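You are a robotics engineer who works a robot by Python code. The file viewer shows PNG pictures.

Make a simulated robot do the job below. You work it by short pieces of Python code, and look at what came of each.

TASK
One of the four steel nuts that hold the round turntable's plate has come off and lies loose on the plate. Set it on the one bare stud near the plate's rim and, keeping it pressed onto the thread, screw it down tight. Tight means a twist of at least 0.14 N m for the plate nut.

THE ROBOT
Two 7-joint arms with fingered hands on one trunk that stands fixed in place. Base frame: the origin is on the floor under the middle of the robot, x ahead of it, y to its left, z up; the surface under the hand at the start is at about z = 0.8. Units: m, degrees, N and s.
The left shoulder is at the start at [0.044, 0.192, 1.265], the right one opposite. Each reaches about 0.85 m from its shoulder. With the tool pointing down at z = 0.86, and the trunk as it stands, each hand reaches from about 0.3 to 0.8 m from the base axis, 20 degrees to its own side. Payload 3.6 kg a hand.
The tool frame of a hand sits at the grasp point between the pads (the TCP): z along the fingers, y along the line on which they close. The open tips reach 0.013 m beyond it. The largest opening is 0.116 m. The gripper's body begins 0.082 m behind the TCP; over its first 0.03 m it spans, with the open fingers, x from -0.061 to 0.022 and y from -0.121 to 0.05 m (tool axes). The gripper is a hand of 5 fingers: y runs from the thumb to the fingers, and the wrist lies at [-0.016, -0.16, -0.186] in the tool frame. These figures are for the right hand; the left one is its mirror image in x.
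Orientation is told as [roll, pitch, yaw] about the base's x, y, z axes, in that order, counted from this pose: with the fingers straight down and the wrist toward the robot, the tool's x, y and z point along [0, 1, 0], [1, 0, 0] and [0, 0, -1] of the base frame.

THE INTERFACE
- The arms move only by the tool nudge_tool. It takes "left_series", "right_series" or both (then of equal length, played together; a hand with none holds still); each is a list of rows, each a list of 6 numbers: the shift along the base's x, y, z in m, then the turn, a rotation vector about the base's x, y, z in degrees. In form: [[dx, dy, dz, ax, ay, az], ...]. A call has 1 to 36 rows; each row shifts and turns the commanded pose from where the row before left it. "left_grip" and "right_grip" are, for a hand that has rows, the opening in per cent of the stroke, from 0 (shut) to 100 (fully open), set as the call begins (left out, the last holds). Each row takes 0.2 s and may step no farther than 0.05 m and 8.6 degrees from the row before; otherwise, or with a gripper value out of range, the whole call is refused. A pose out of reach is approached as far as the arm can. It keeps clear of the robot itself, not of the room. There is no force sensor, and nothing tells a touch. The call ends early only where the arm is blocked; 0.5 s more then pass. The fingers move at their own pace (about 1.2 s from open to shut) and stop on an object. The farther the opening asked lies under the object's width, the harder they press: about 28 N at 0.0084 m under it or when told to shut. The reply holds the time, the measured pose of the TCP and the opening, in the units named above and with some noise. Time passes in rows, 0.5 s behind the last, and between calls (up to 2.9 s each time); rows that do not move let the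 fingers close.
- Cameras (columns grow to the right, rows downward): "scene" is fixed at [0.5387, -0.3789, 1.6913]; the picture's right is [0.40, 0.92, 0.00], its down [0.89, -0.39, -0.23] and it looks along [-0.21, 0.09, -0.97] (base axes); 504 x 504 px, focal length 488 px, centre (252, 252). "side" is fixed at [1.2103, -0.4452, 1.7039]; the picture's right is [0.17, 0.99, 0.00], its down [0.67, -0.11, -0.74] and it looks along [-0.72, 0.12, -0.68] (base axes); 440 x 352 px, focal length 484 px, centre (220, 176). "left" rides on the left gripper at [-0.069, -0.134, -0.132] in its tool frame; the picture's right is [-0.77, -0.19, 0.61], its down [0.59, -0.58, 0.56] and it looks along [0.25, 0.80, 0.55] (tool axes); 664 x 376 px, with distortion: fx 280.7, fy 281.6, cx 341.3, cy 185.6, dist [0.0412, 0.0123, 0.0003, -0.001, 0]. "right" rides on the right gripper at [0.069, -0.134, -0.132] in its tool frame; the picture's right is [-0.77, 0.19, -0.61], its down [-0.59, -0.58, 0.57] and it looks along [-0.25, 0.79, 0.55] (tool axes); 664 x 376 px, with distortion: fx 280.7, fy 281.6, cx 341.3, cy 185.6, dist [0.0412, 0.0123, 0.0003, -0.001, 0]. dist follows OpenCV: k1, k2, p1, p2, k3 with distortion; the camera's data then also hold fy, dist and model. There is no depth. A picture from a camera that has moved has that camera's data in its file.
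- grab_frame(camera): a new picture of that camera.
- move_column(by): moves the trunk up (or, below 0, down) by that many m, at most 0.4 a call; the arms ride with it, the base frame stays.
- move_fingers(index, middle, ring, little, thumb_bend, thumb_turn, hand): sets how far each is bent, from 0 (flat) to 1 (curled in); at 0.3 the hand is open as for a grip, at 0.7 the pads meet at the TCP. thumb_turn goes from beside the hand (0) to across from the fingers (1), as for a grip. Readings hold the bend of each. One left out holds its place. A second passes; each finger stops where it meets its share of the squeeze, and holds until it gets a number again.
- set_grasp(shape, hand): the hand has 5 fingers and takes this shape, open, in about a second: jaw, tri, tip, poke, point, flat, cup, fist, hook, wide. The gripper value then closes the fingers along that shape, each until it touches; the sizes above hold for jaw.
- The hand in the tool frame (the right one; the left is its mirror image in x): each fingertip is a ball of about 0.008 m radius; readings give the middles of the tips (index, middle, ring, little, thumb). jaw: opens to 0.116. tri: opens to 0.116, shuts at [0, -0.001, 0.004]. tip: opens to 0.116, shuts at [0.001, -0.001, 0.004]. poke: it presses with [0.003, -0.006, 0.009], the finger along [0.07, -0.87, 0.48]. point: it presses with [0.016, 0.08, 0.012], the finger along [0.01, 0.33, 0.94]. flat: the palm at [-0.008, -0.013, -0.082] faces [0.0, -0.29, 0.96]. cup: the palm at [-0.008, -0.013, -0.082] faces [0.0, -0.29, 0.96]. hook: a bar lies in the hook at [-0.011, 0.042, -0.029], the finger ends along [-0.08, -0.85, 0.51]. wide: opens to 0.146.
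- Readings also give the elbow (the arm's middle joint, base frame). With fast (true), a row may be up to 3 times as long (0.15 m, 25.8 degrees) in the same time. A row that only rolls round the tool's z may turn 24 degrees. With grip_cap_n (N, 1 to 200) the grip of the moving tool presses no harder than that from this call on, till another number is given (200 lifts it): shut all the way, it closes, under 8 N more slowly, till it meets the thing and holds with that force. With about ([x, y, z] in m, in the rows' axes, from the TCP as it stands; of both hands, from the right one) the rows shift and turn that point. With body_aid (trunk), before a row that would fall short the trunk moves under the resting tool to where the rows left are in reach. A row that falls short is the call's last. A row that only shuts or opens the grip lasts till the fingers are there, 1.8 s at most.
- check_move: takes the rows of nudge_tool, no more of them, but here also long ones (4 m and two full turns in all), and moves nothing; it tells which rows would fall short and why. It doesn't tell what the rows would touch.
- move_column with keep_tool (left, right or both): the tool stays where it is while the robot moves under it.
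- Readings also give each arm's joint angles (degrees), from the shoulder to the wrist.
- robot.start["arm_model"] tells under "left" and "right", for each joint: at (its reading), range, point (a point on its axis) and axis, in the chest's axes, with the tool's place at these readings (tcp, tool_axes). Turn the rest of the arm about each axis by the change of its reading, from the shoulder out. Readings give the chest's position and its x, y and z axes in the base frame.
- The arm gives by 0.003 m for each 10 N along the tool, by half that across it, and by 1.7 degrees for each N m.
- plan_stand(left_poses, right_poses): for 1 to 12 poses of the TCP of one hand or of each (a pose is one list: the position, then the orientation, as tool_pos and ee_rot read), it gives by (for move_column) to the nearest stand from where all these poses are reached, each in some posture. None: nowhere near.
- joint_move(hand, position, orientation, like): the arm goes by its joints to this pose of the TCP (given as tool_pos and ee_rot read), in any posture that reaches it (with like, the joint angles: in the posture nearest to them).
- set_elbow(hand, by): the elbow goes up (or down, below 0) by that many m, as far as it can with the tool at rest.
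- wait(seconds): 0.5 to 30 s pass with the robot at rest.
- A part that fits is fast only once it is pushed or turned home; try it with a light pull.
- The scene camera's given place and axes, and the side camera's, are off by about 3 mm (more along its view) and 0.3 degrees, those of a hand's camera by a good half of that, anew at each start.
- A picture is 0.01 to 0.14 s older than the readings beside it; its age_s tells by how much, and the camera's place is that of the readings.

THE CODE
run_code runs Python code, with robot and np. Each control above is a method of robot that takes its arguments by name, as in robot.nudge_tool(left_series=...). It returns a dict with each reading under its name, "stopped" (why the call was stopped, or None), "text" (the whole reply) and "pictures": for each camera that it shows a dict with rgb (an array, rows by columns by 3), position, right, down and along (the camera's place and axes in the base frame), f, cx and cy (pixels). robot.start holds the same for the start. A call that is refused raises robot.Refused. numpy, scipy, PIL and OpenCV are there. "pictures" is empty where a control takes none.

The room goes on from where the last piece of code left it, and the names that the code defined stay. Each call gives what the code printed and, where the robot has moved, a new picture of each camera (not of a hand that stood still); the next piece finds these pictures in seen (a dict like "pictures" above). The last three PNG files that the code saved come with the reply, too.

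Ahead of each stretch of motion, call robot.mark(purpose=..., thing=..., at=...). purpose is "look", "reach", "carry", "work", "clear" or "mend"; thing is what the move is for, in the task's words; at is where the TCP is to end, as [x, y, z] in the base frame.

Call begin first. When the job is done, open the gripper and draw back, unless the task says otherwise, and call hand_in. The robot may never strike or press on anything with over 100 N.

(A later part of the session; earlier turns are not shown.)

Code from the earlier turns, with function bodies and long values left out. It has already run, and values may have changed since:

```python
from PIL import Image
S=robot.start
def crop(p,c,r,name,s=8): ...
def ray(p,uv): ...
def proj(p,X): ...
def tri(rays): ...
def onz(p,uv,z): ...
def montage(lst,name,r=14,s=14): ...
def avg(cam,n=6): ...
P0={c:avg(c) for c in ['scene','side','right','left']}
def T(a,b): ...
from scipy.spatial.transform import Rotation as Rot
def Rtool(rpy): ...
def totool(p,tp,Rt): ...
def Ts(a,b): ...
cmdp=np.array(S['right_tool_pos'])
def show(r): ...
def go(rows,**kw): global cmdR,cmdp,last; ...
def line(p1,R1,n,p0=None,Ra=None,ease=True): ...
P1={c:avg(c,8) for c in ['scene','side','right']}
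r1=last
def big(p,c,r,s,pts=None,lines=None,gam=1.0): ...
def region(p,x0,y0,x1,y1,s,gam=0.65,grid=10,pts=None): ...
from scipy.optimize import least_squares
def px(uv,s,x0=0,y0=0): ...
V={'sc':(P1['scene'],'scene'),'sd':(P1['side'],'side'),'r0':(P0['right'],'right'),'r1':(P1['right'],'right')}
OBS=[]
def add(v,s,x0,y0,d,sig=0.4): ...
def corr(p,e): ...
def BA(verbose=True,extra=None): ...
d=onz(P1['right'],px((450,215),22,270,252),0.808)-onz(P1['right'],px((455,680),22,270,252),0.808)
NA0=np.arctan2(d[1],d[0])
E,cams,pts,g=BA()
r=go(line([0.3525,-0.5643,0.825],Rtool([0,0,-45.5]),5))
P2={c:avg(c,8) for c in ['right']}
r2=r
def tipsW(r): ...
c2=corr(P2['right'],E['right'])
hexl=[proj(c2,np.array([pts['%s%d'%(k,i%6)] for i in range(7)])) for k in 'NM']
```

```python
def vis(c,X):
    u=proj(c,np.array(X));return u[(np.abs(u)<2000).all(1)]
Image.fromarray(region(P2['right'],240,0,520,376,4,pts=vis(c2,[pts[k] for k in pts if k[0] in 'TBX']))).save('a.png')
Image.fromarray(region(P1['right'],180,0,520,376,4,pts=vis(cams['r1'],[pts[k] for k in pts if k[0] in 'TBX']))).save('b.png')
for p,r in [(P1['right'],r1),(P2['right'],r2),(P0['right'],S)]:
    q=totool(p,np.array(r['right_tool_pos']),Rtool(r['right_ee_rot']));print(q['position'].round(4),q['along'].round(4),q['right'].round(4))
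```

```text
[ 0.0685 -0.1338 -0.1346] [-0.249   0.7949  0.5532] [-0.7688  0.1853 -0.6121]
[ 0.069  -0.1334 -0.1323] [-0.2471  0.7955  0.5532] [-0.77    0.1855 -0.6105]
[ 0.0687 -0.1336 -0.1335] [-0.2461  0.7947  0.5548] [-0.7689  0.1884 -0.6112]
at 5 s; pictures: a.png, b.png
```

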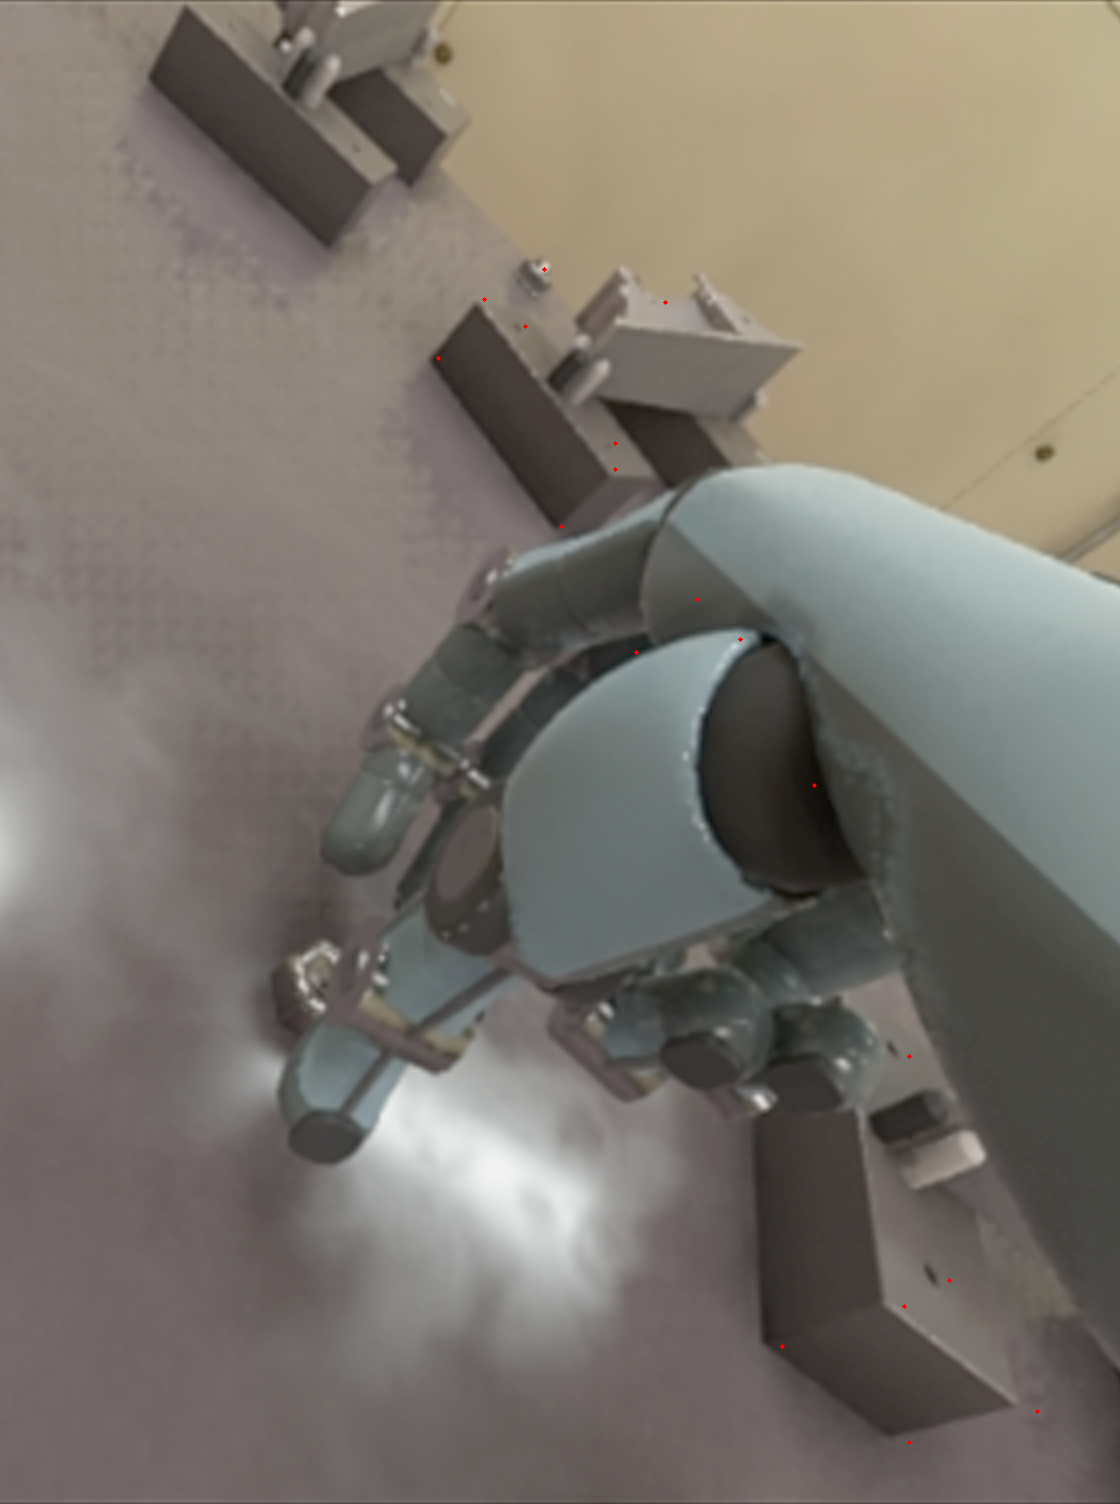

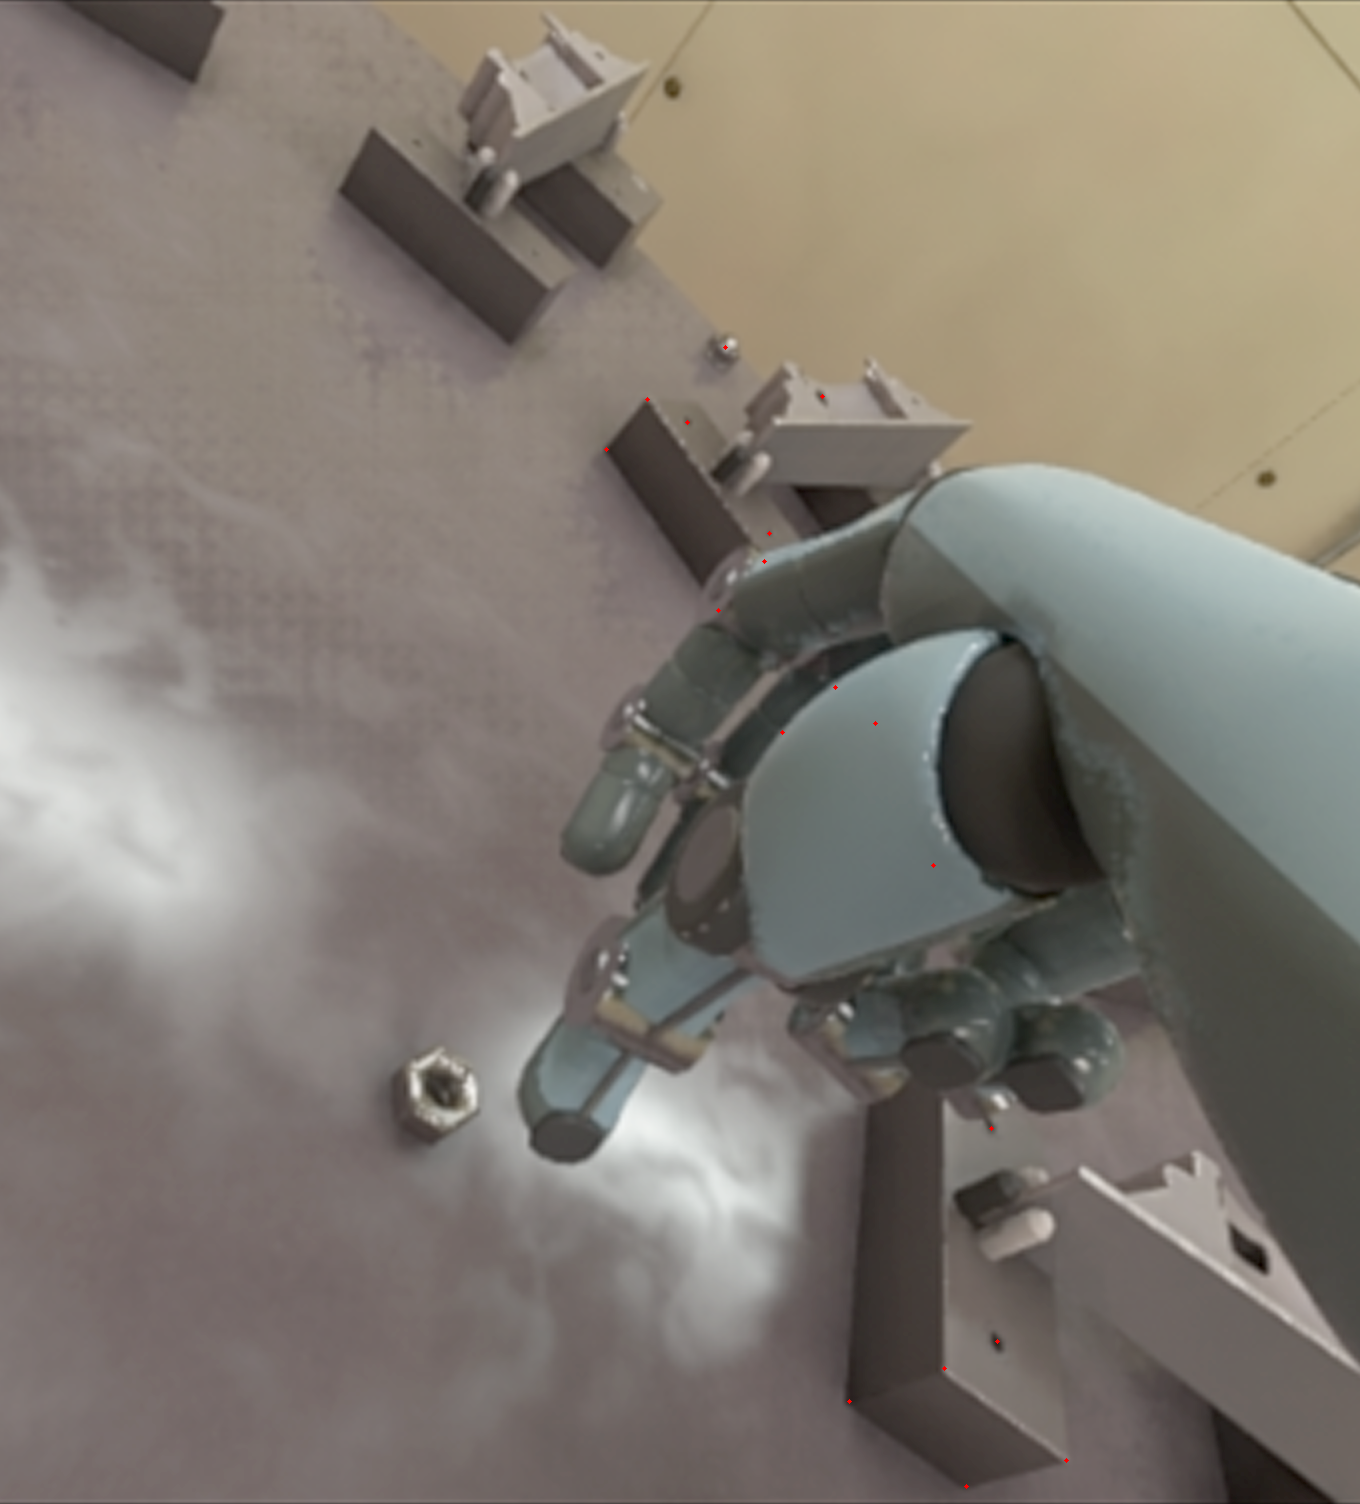

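```python
OBS=[o for o in OBS if not(o[0]=='r1' and o[1] in('T5B','B5B'))]
V['r2']=(P2['right'],'right')
add('r2',4,240,0,{'T5A':(478,303),'B5A':(430,360),'T5B':(607,473),'B5B':(557,527),'T5h1':(517,326),'Xn3':(536,274),'T3B':(884,1302),'B3B':(762,1340),'T3C':(1018,1403),'B3C':(889,1436),'T3h2':(931,1274),'T3h1':(892,1048),
 'Xw1':(443,52),'Xw2':(1045,453),'T6A':(186,6),'B6A':(148,76),'T6B':(374,185),'B6B':(331,248),'Xb5':(802,348),'T6h2':(355,148)})
add('r1',4,180,0,{'Xw1':(672,87),'Xw2':(1266,479),'T6A':(373,128),'B6A':(338,190),'T6B':(553,291),'B6B':(512,345),'Xb5':(971,425),'T6h2':(535,253)})
add('r2',14,280,195,{'N0':(578,558),'N5':(455,622),'M5':(388,685),'M4':(418,850)},0.7)
import re,inspect
PV=np.array([.001]*3+[.002]*3)
def BA(verbose=True,extra=None):
    names=sorted({o[1] for o in OBS if o[1][0] in 'TBXS'})
    hv=[v for v in V if V[v][1]=='right']
    X0=[]
    for n in names:
        os_=[o for o in OBS if o[1]==n]
        X0.append(tri([ray(V[o[0]][0],o[2]) for o in os_])[0] if n[0] in 'XS' else onz(V[os_[0][0]][0],os_[0][2],0.835 if n[0]=='T' else 0.805))
    x0=np.r_[np.zeros(18+6*len(hv)),[0.805,0.03,0.353,-0.564,NA0,0.0092,0.008],np.ravel(X0)]
    k=18+6*len(hv)
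    def unpack(x):
        E={'scene':x[:6],'side':x[6:12],'right':x[12:18]}
        cams={v:corr(V[v][0],E[V[v][1]]+(x[18+6*hv.index(v):24+6*hv.index(v)] if v in hv else 0)) for v in V}
        zp,h,nx,ny,na,nr,nh=x[k:k+7]
        pts=dict(zip(names,x[k+7:].reshape(-1,3)))
        pts['Nc']=np.array([nx,ny,zp+nh])
        for i in range(6):
            a=na-i*np.pi/3
            pts['N%d'%i]=np.array([nx+nr*np.cos(a),ny+nr*np.sin(a),zp+nh-0.0005]);pts['M%d'%i]=np.array([nx+nr*np.cos(a),ny+nr*np.sin(a),zp+0.0005])
        return E,cams,pts,x[k:k+7]
    def res(x):
        E,cams,pts,g=unpack(x);r=[]
        for v in V:
            oo=[o for o in OBS if o[0]==v]
            if oo:r.append(((proj(cams[v],np.array([pts[o[1]] for o in oo]))-np.array([o[2] for o in oo]))/np.array([o[3] for o in oo])[:,None]).ravel())
        for c,sg in [('scene',1),('side',1),('right',0.6)]:
            r.append(E[c]/(sg*np.array([.003,.003,.005,.005,.005,.005])))
        for i in range(len(hv)): r.append(x[18+6*i:24+6*i]/PV)
        r.append([(pts[n][2]-g[0]-(g[1] if n[0]=='T' else 0))/0.0002 for n in names if n[0] in 'TB'])
        if extra: r.append(extra(E,cams,pts,g))
        return np.concatenate(r)
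    s=least_squares(res,x0,x_scale=0.001,loss='soft_l1',f_scale=1.5,max_nfev=60)
    E,cams,pts,g=unpack(s.x);cov=np.linalg.pinv(s.jac.T@s.jac);sd_=np.sqrt(np.diag(cov))
    if verbose:
        for c in E:print(c,(E[c][:3]*1000).round(1),np.degrees(E[c][3:]).round(2))
        for i,v in enumerate(hv):e=s.x[18+6*i:24+6*i];print(v,(e[:3]*1000).round(1),np.degrees(e[3:]).round(2))
        print('sd right',(sd_[12:15]*1000).round(1),np.degrees(sd_[15:18]).round(2))
        print('zp,h,nx,ny,na,nr,nh',g.round(4),np.degrees(g[4]),'sd',sd_[k:k+7].round(4))
        for o in OBS:
            e=proj(cams[o[0]],pts[o[1]])[0]-o[2]
            if np.linalg.norm(e)>0.9:print(o[0],o[1],e.round(1))
    return E,cams,pts,g
E,cams,pts,g=BA()
for v,r in [('r0',S),('r1',r1),('r2',r2)]:
    q=totool(cams[v],np.array(r['right_tool_pos']),Rtool(r['right_ee_rot']));print(q['position'].round(4),q['along'].round(4),q['right'].round(4))
# FK from joint readings
AM=S['arm_model']['right']
def FK(r):
    q=np.radians(np.array(r['right_joint angles'])-np.array(AM['at']))
    Rm=np.eye(3);t=np.zeros(3)
    for a,p,th in zip(AM['axis'],AM['point'],q):
        Rj=Rot.from_rotvec(np.array(a)/np.linalg.norm(a)*th).as_matrix();p=np.array(p)
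        t=t+Rm@(p-Rj@p);Rm=Rm@Rj
    C=np.array(r['chest axes']).T
    return np.array(r['chest position'])+C@(Rm@np.array(AM['tcp'])+t)
for r in [S,r1,r2]:print(FK(r).round(4),r['right_tool_pos'])
```

```text
scene [0.5 0.1 0.5] [-0.28  0.   -0.11]
side [ 0.   1.9 -1.7] [-0.05  0.13 -0.14]
right [ 1.2  1.3 -2. ] [-0.04 -0.04  0.07]
r0 [0.3 0.1 0.3] [ 0.05 -0.02  0.01]
r1 [-0.9 -0.   0.5] [-0.07 -0.04  0.05]
r2 [ 1.1  0.3 -1.3] [-0.01  0.05 -0.03]
sd right [1.7 1.7 2. ] [0.13 0.13 0.13]
zp,h,nx,ny,na,nr,nh [ 0.8033  0.0296  0.3534 -0.5642 -0.2841  0.0089  0.0077] -16.27514935256435 sd [0.0028 0.0005 0.0017 0.0018 0.021  0.0002 0.0005]
r0 B5B [-1.6  0.1]
sc T5A [-1.1 -1.1]
r1 N3 [1.1 0. ]
r2 N0 [-0.9  0.6]
[ 0.0671 -0.1355 -0.1345] [-0.2453  0.7947  0.5553] [-0.7698  0.1884 -0.6098]
[ 0.0679 -0.1357 -0.1349] [-0.249   0.7936  0.5552] [-0.7704  0.1851 -0.6101]
[ 0.0671 -0.1365 -0.1347] [-0.2477  0.7951  0.5535] [-0.7702  0.1849 -0.6103]
[ 0.3532 -0.4564  1.0181] [0.3526, -0.4561, 1.0162]
[ 0.3529 -0.564   0.8732] [0.3524, -0.5636, 0.872]
[ 0.3525 -0.564   0.8263] [0.3526, -0.5641, 0.825]
at 5 s; pictures: none, as the robot has not moved
```

```python
r=go(line([0.3530,-0.5643,0.8135],Rtool([0,0,-46]),4));show(r);r3=r
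P3={c:avg(c,6) for c in ['right']}
Image.fromarray(big(P3['right'],(330,245),50,14,gam=0.7)).save('a.png')
```

```text
t 5.7 stopped None
  right_tool_pos [0.3521, -0.5656, 0.8129]
  right_ee_rot [0.0, -0.2, -45.8]
  right_gripper_width 0.0381
  right_bend [0.57, 0.57, 0.95, 0.96, 0.57, 1.0]
  right_fingertips [[0.0088, 0.0259, 0.0051], [-0.0101, 0.028, 0.0038], [-0.0258, -0.0266, -0.0507], [-0.0365, -0.028, -0.0596], [0.0, -0.0286, 0.0047]]
  right_joint angles [-20.2, 43.8, 10.8, 101.0, 7.5, -49.7, 56.4]
  right_elbow [-0.0517, -0.4106, 1.0557]
  chest position [0.0153, -0.0008, 1.2642]
at 6 s; pictures: scene, right, side, a.png
```

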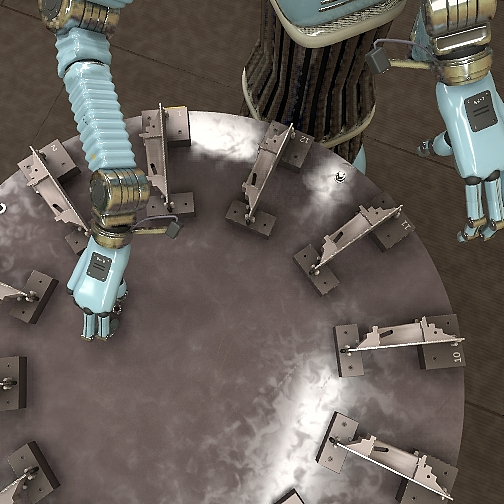

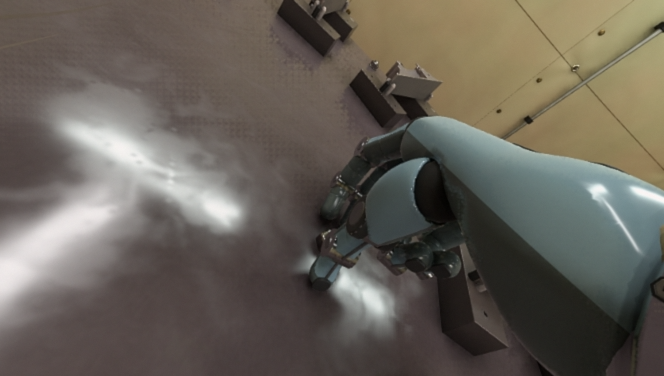

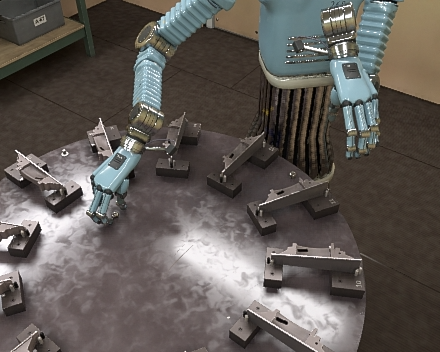

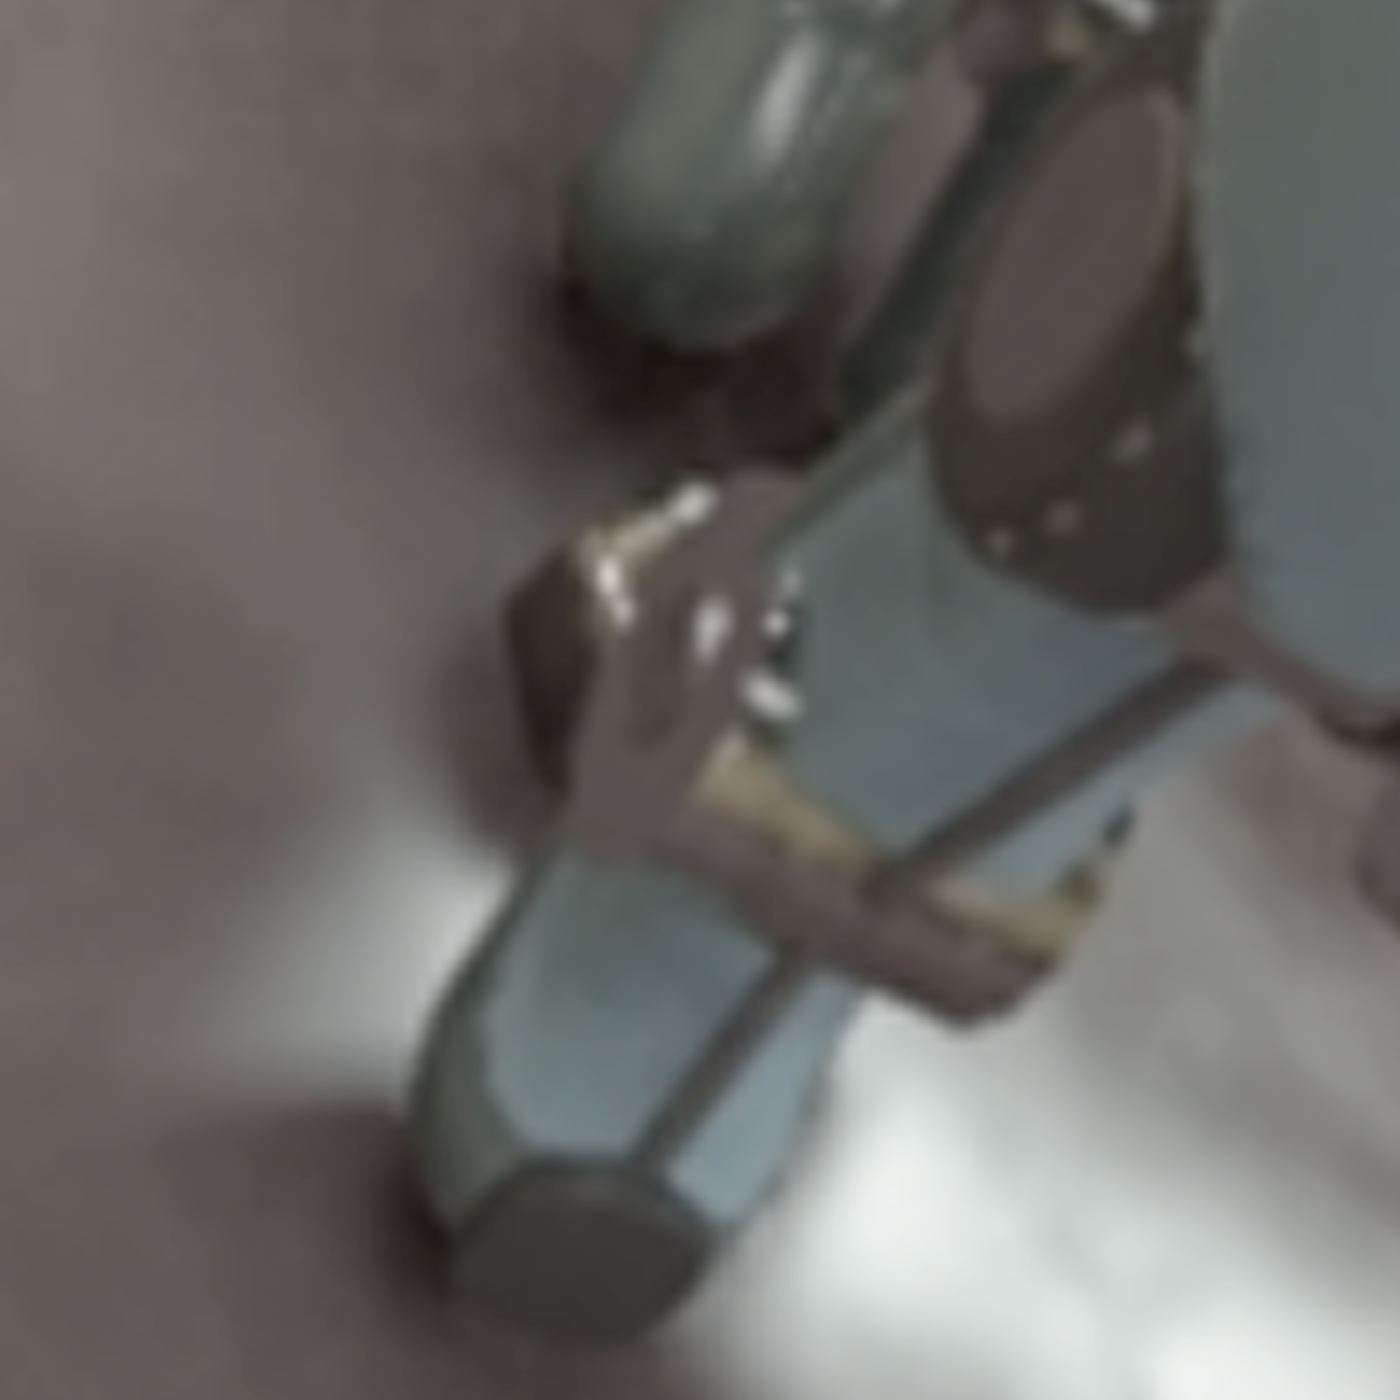

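```python
r=go(line([0.3533,-0.5638,0.8112],Rtool([0,0,-46]),1));show(r);r4=r
P4={c:avg(c,6) for c in ['right']}
Image.fromarray(big(P4['right'],(330,245),50,14,gam=0.7)).save('a.png')
```

```text
t 6.3 stopped None
  right_tool_pos [0.3534, -0.5646, 0.8134]
  right_ee_rot [0.0, -0.4, -45.8]
  right_gripper_width 0.0381
  right_bend [0.58, 0.57, 0.95, 0.96, 0.57, 1.0]
  right_fingertips [[0.009, 0.0263, 0.0039], [-0.0101, 0.028, 0.0038], [-0.0258, -0.0266, -0.0507], [-0.0365, -0.028, -0.0596], [0.0, -0.0286, 0.0047]]
  right_joint angles [-20.0, 43.6, 10.8, 100.7, 7.2, -49.5, 56.4]
  right_elbow [-0.0488, -0.4076, 1.0522]
  chest position [0.0152, -0.0006, 1.2642]
at 6 s; pictures: scene, side, a.png
```

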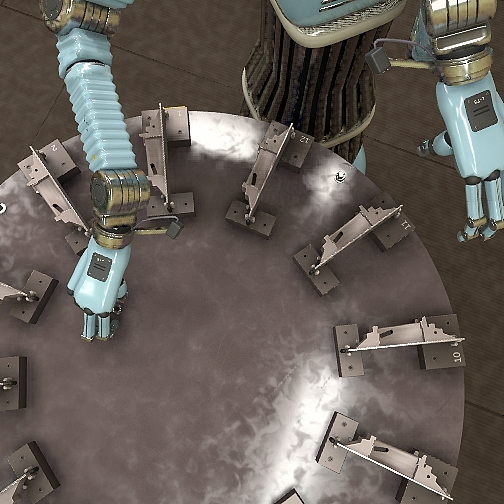

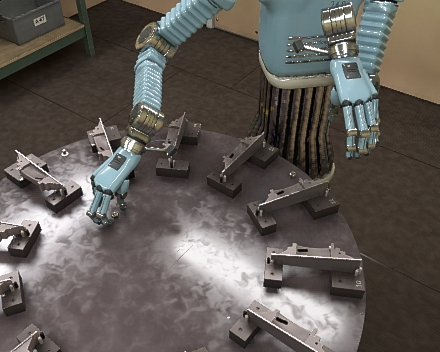

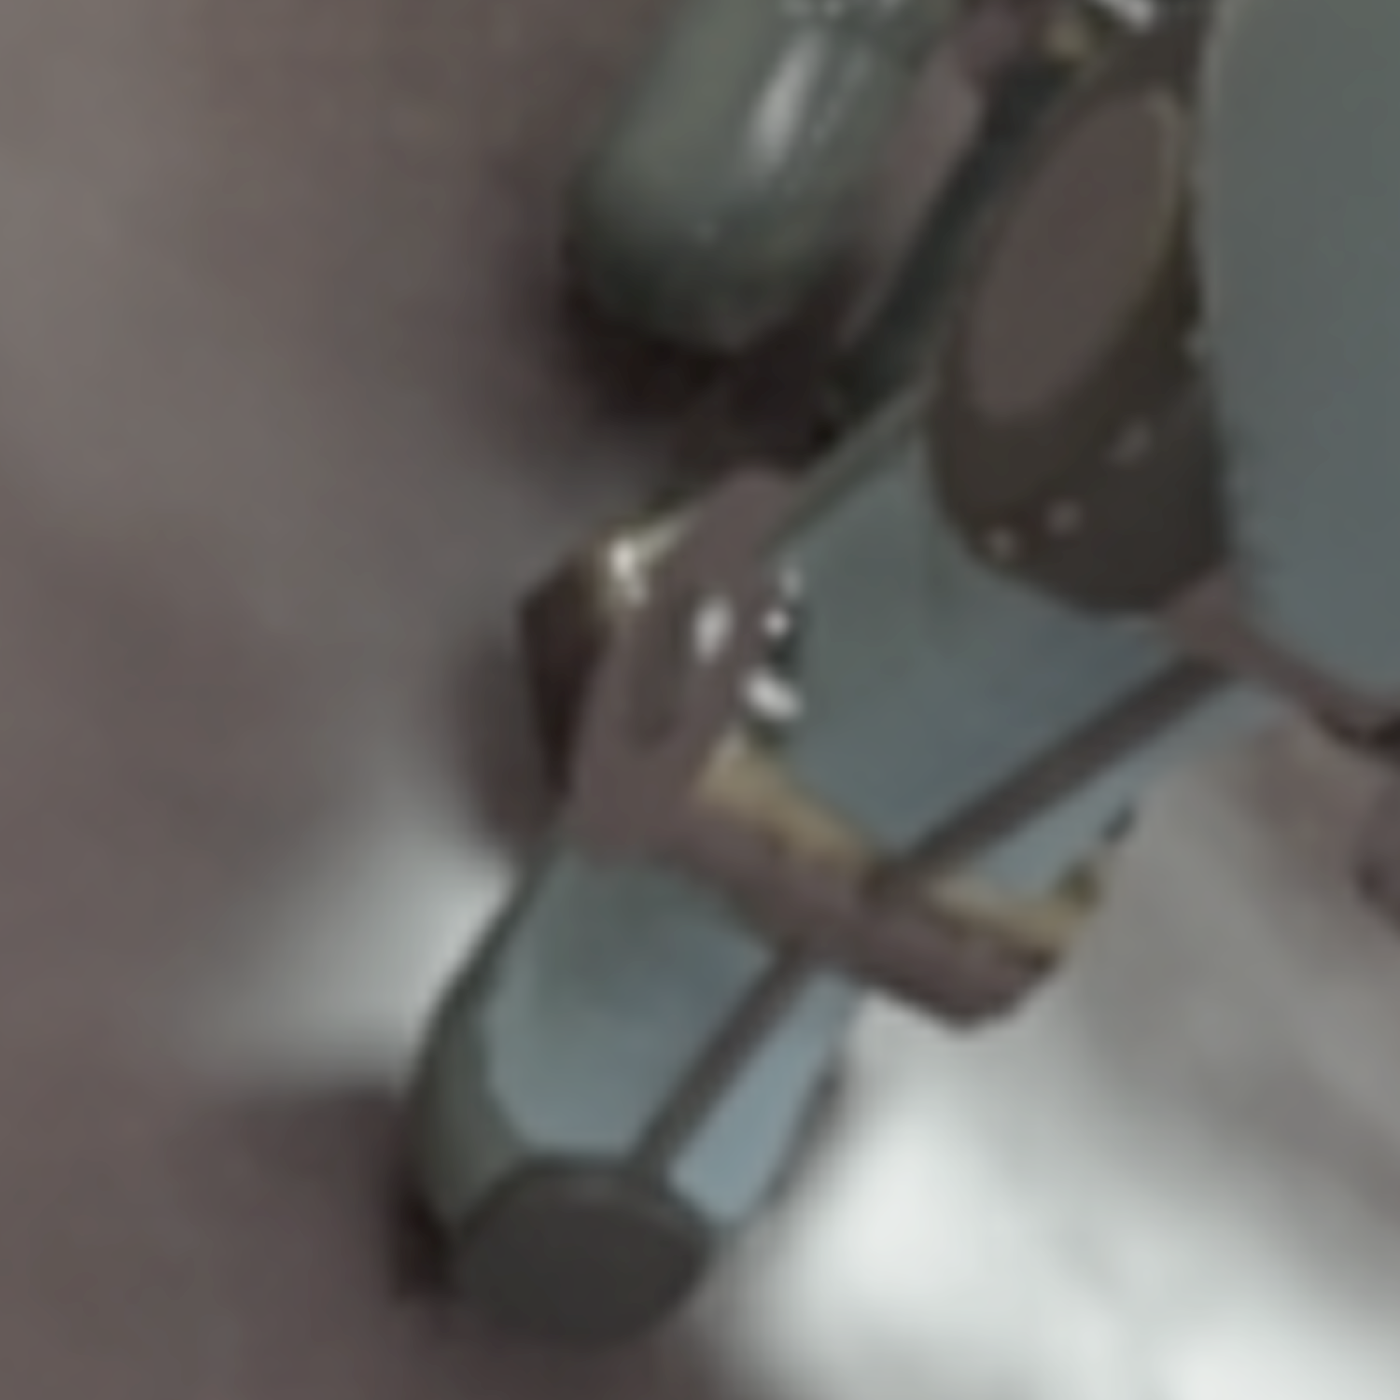

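```python
r=go(line([0.3531,-0.5641,0.8126],Rtool([0,0,-46]),1)+[[0]*6]*4,right_grip=0,grip_cap_n=18);show(r);r5=r
P5={c:avg(c,6) for c in ['right']}
Image.fromarray(big(P5['right'],(330,245),50,14,gam=0.7)).save('a.png')
```

```text
t 7.8 stopped None
  right_tool_pos [0.3532, -0.564, 0.8141]
  right_ee_rot [0.1, -0.1, -45.8]
  right_gripper_width 0.0102
  right_bend [0.67, 0.67, 0.96, 0.97, 0.66, 1.0]
  right_fingertips [[0.009, 0.0119, 0.003], [-0.0103, 0.0117, 0.0043], [-0.0248, -0.0269, -0.0533], [-0.0368, -0.0285, -0.0615], [0.0003, -0.0168, 0.0039]]
  right_joint angles [-20.1, 43.8, 10.8, 100.9, 7.6, -49.7, 56.3]
  right_elbow [-0.0491, -0.4102, 1.0509]
  chest position [0.0154, -0.0006, 1.2642]
at 8 s; pictures: scene, right, side, a.png
```

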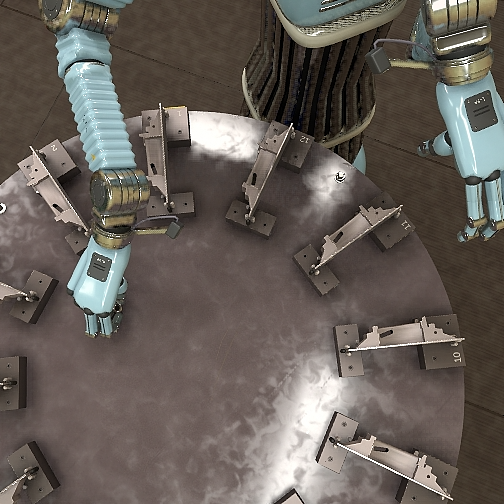

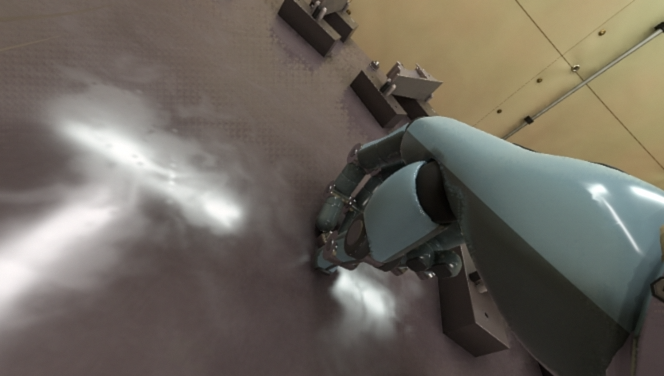

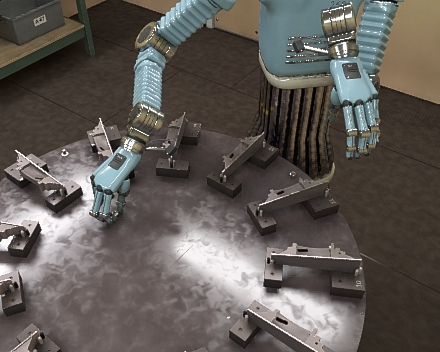

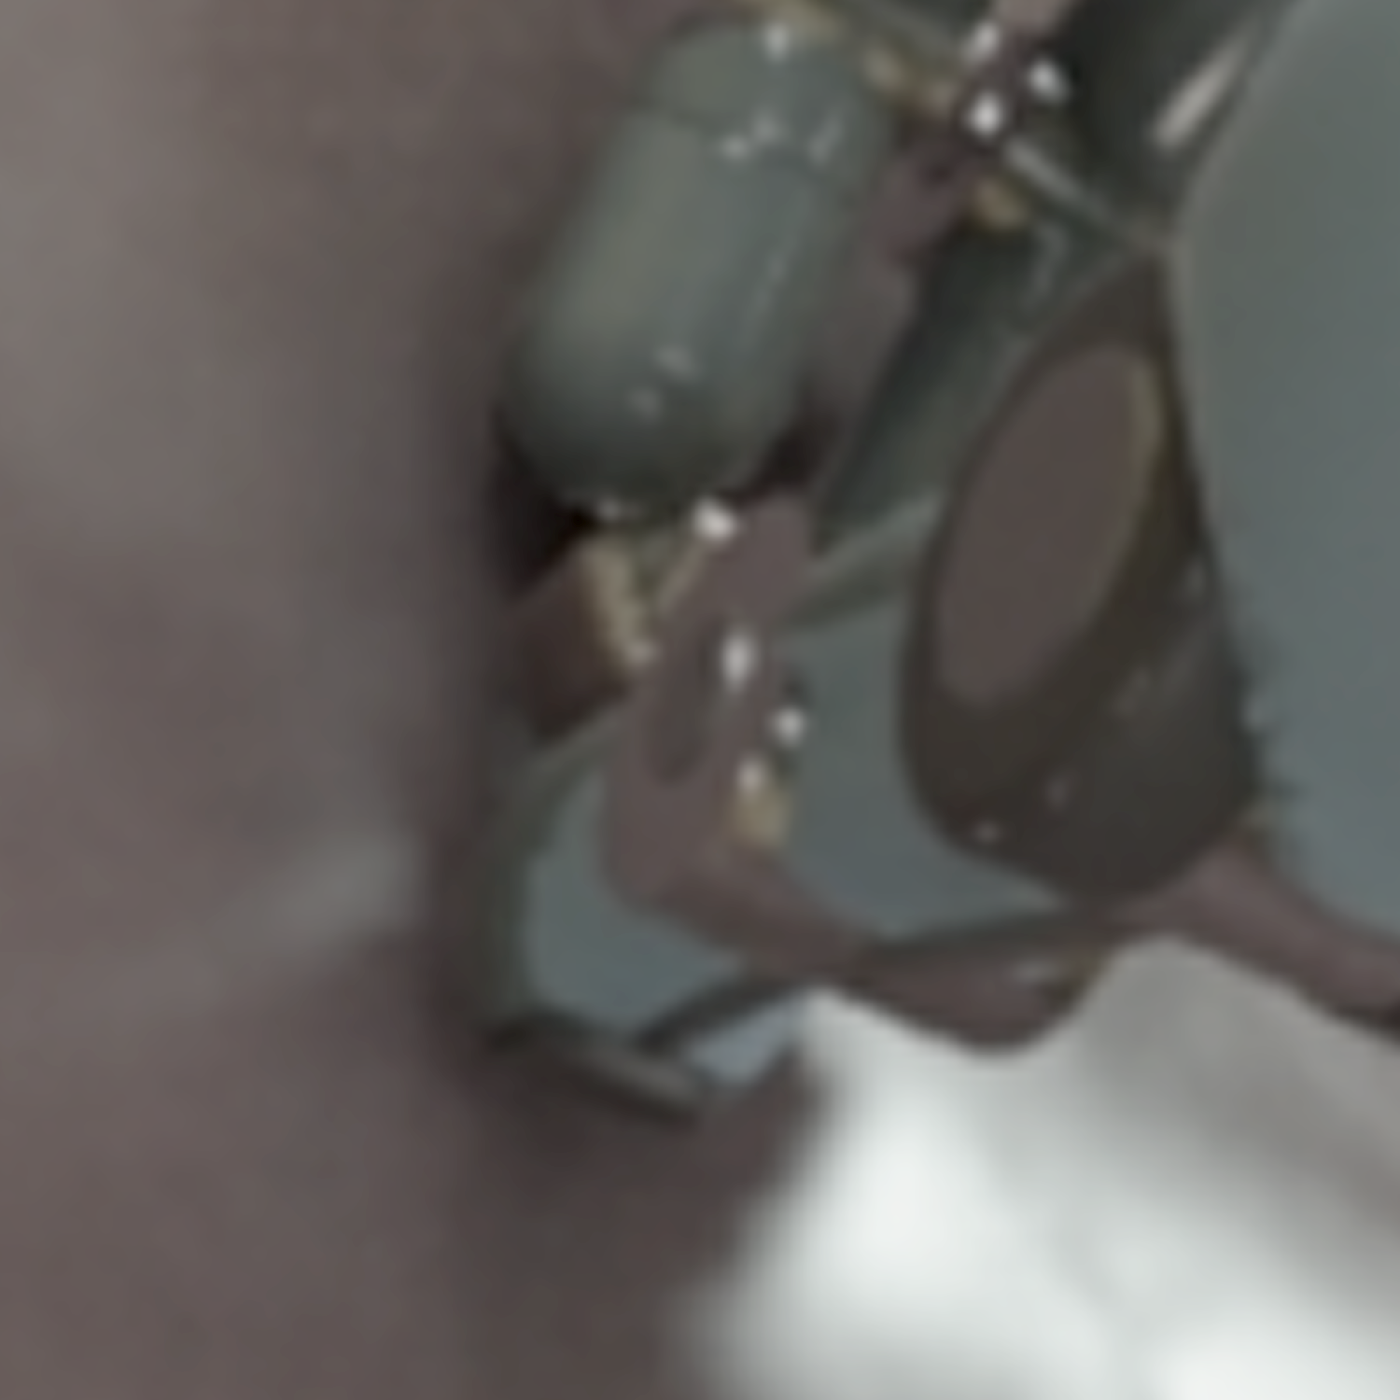

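```python
robot.mark(purpose='carry',thing='plate nut to the bare stud',at=[0.077,-0.706,0.83])
r=go([[0,0,d,0,0,0] for d in [0.001,0.002,0.004,0.006]]);show(r);r6=r
P6={c:avg(c,6) for c in ['right']}
Image.fromarray(big(P6['right'],(330,245),50,14,gam=0.6)).save('a.png')
```

```text
t 9.1 stopped None
  right_tool_pos [0.3527, -0.5645, 0.8246]
  right_ee_rot [0.0, -0.2, -45.8]
  right_gripper_width 0.0075
  right_bend [0.68, 0.68, 1.0, 1.0, 0.66, 1.0]
  right_fingertips [[0.0099, 0.0099, 0.0049], [-0.009, 0.0097, 0.0045], [-0.0255, -0.0262, -0.0646], [-0.0385, -0.0279, -0.0722], [-0.0001, -0.0137, 0.0024]]
  right_joint angles [-20.8, 45.5, 11.0, 102.8, 8.7, -51.2, 57.3]
  right_elbow [-0.0541, -0.4176, 1.0605]
  chest position [0.0154, -0.0008, 1.2645]
at 9 s; pictures: scene, right, side, a.png
```

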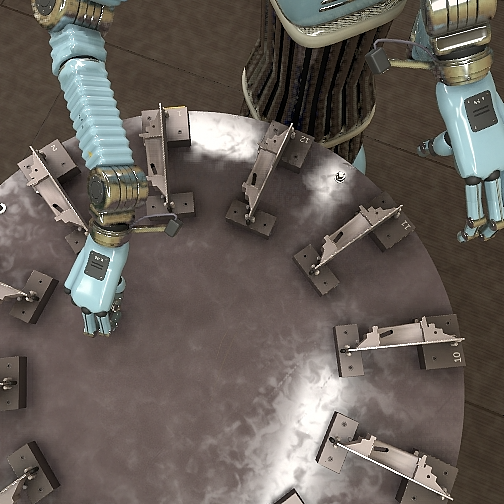

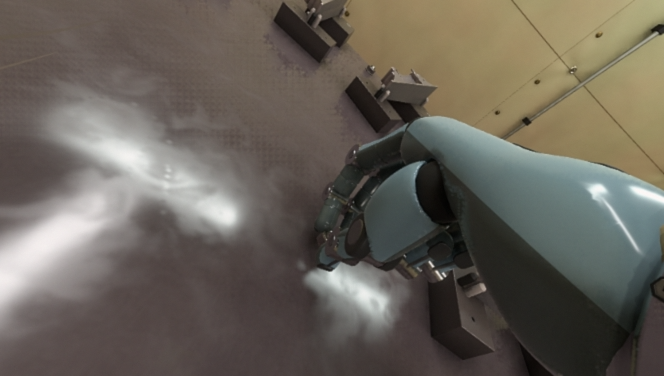

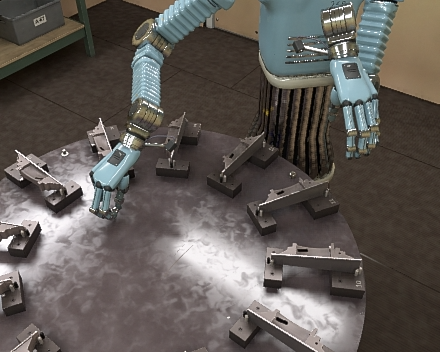

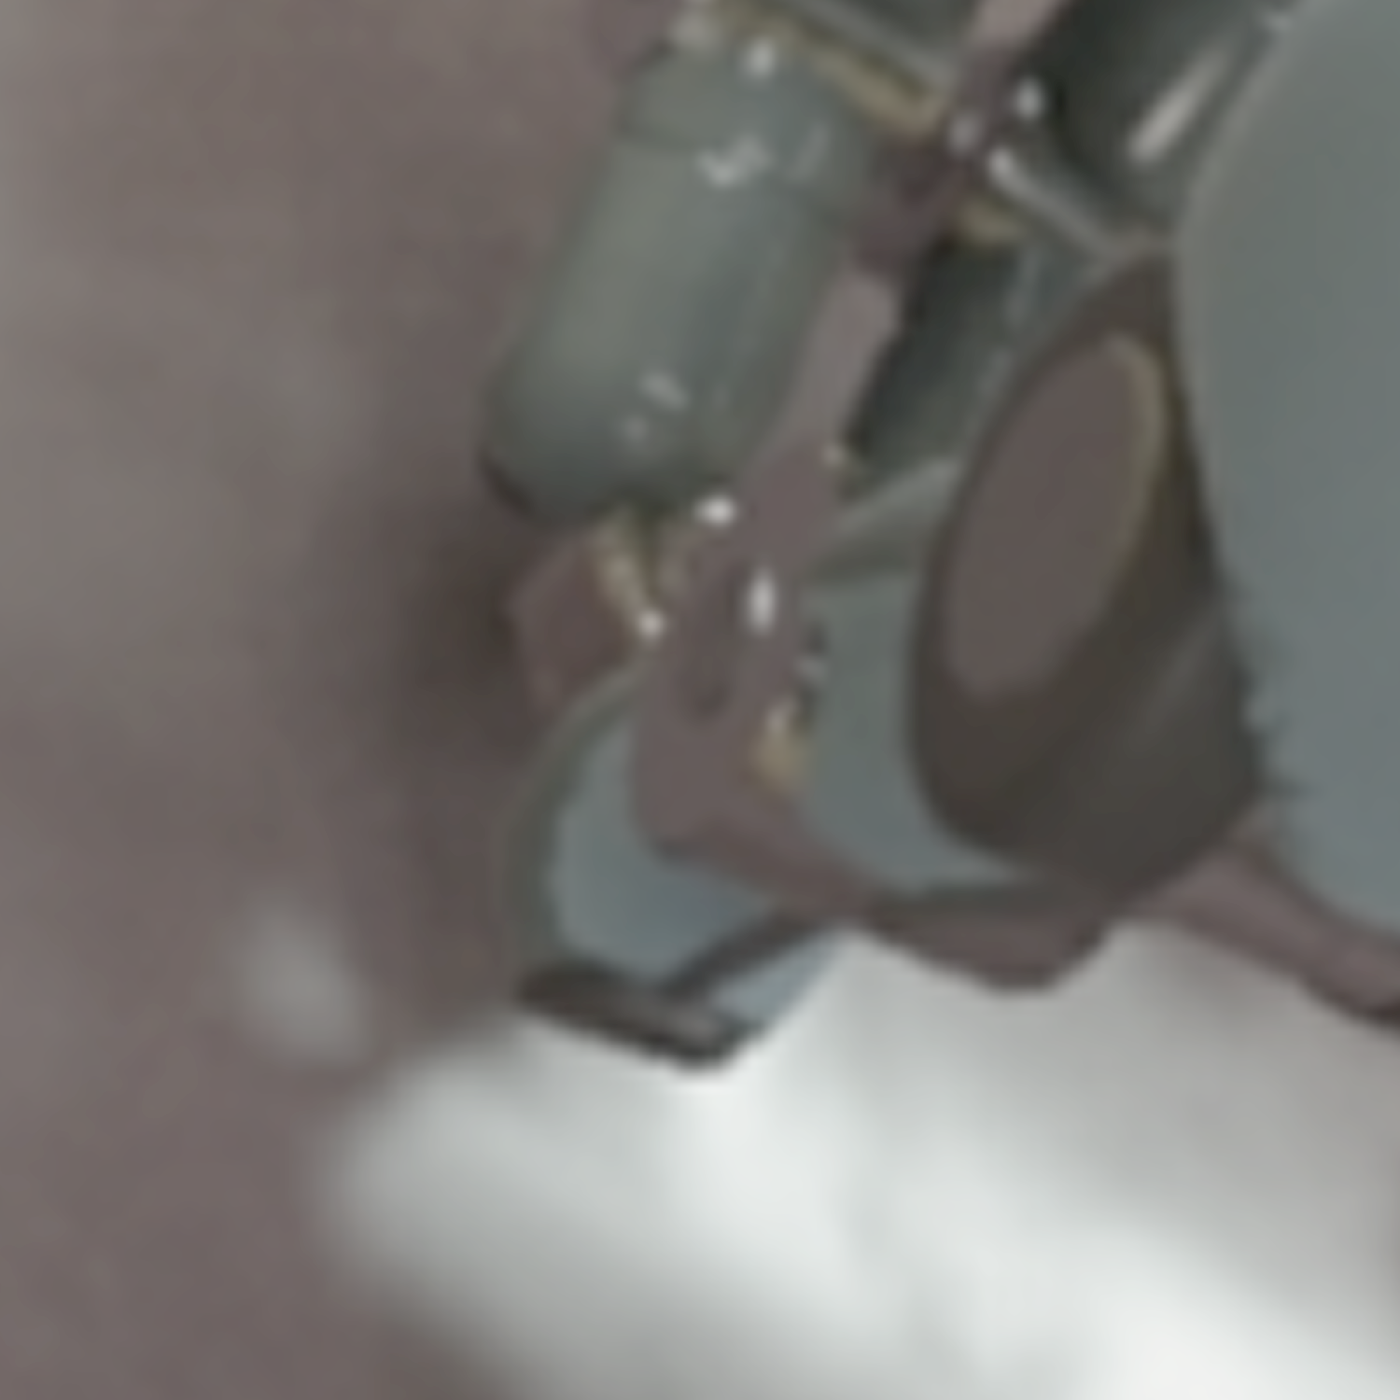

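```python
from scipy.interpolate import CubicSpline
ws=[onz(cams['sc'],px((1350-1176,203),14,-12,194),0.805),onz(cams['sd'],px((207,600-392),14,50,139),0.805)];print(ws)
stud=np.mean(ws,0)
W=np.array([cmdp,[0.337,-0.572,0.872],[0.275,-0.604,0.905],[0.165,-0.661,0.906],[0.097,-0.696,0.890],[stud[0],stud[1],0.862]])
s=np.r_[0,np.cumsum(np.linalg.norm(np.diff(W,axis=0),axis=1))];cs=CubicSpline(s/s[-1],W,bc_type='natural')
n=16;t=np.linspace(0,1,n+1);t=0.3*t+0.7*(0.5-0.5*np.cos(np.pi*t))
Q=cs(t);rows=[np.r_[Q[i+1]-Q[i],0,0,16*(t[i+1]-t[i])] for i in range(n)]
print(Q.round(3));print(robot.check_move(right_series=[list(map(float,x)) for x in rows])['text'])
r=go(rows);show(r);r7=r
P7={c:avg(c,8) for c in ['right','scene','side']}
Image.fromarray(big(P7['right'],(320,250),50,14,gam=0.6)).save('a.png')
```

```text
[array([ 0.08491563, -0.70497214,  0.805     ]), array([ 0.08604968, -0.70516775,  0.805     ])]
[[ 0.353 -0.564  0.826]
 [ 0.351 -0.565  0.835]
 [ 0.347 -0.567  0.849]
 [ 0.341 -0.57   0.865]
 [ 0.328 -0.576  0.882]
 [ 0.308 -0.587  0.895]
 [ 0.283 -0.6    0.903]
 [ 0.256 -0.614  0.908]
 [ 0.229 -0.628  0.908]
 [ 0.201 -0.643  0.907]
 [ 0.173 -0.657  0.906]
 [ 0.145 -0.671  0.906]
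 [ 0.12  -0.683  0.903]
 [ 0.103 -0.692  0.896]
 [ 0.093 -0.699  0.884]
 [ 0.088 -0.703  0.871]
 [ 0.085 -0.705  0.862]]
every row is in reach
right fingertips at the last pose, as now bent (base frame): [[0.099, -0.701, 0.858], [0.089, -0.718, 0.858], [0.049, -0.715, 0.928], [0.042, -0.724, 0.935], [0.073, -0.698, 0.86]]
t 12.7 stopped None
  right_tool_pos [0.0849, -0.7053, 0.8623]
  right_ee_rot [-0.1, -0.2, -30.4]
  right_gripper_width 0.0077
  right_bend [0.68, 0.69, 1.0, 1.0, 0.66, 1.0]
  right_fingertips [[0.0099, 0.0099, 0.0049], [-0.0096, 0.0103, 0.0048], [-0.0257, -0.0252, -0.0648], [-0.0379, -0.0259, -0.0721], [-0.0001, -0.0137, 0.0024]]
  right_joint angles [-50.0, 42.3, 43.3, 77.3, 106.5, -34.6, -51.6]
  right_elbow [-0.1816, -0.393, 1.1417]
  chest position [0.0142, -0.0001, 1.2633]
at 13 s; pictures: scene, right, side, a.png
```

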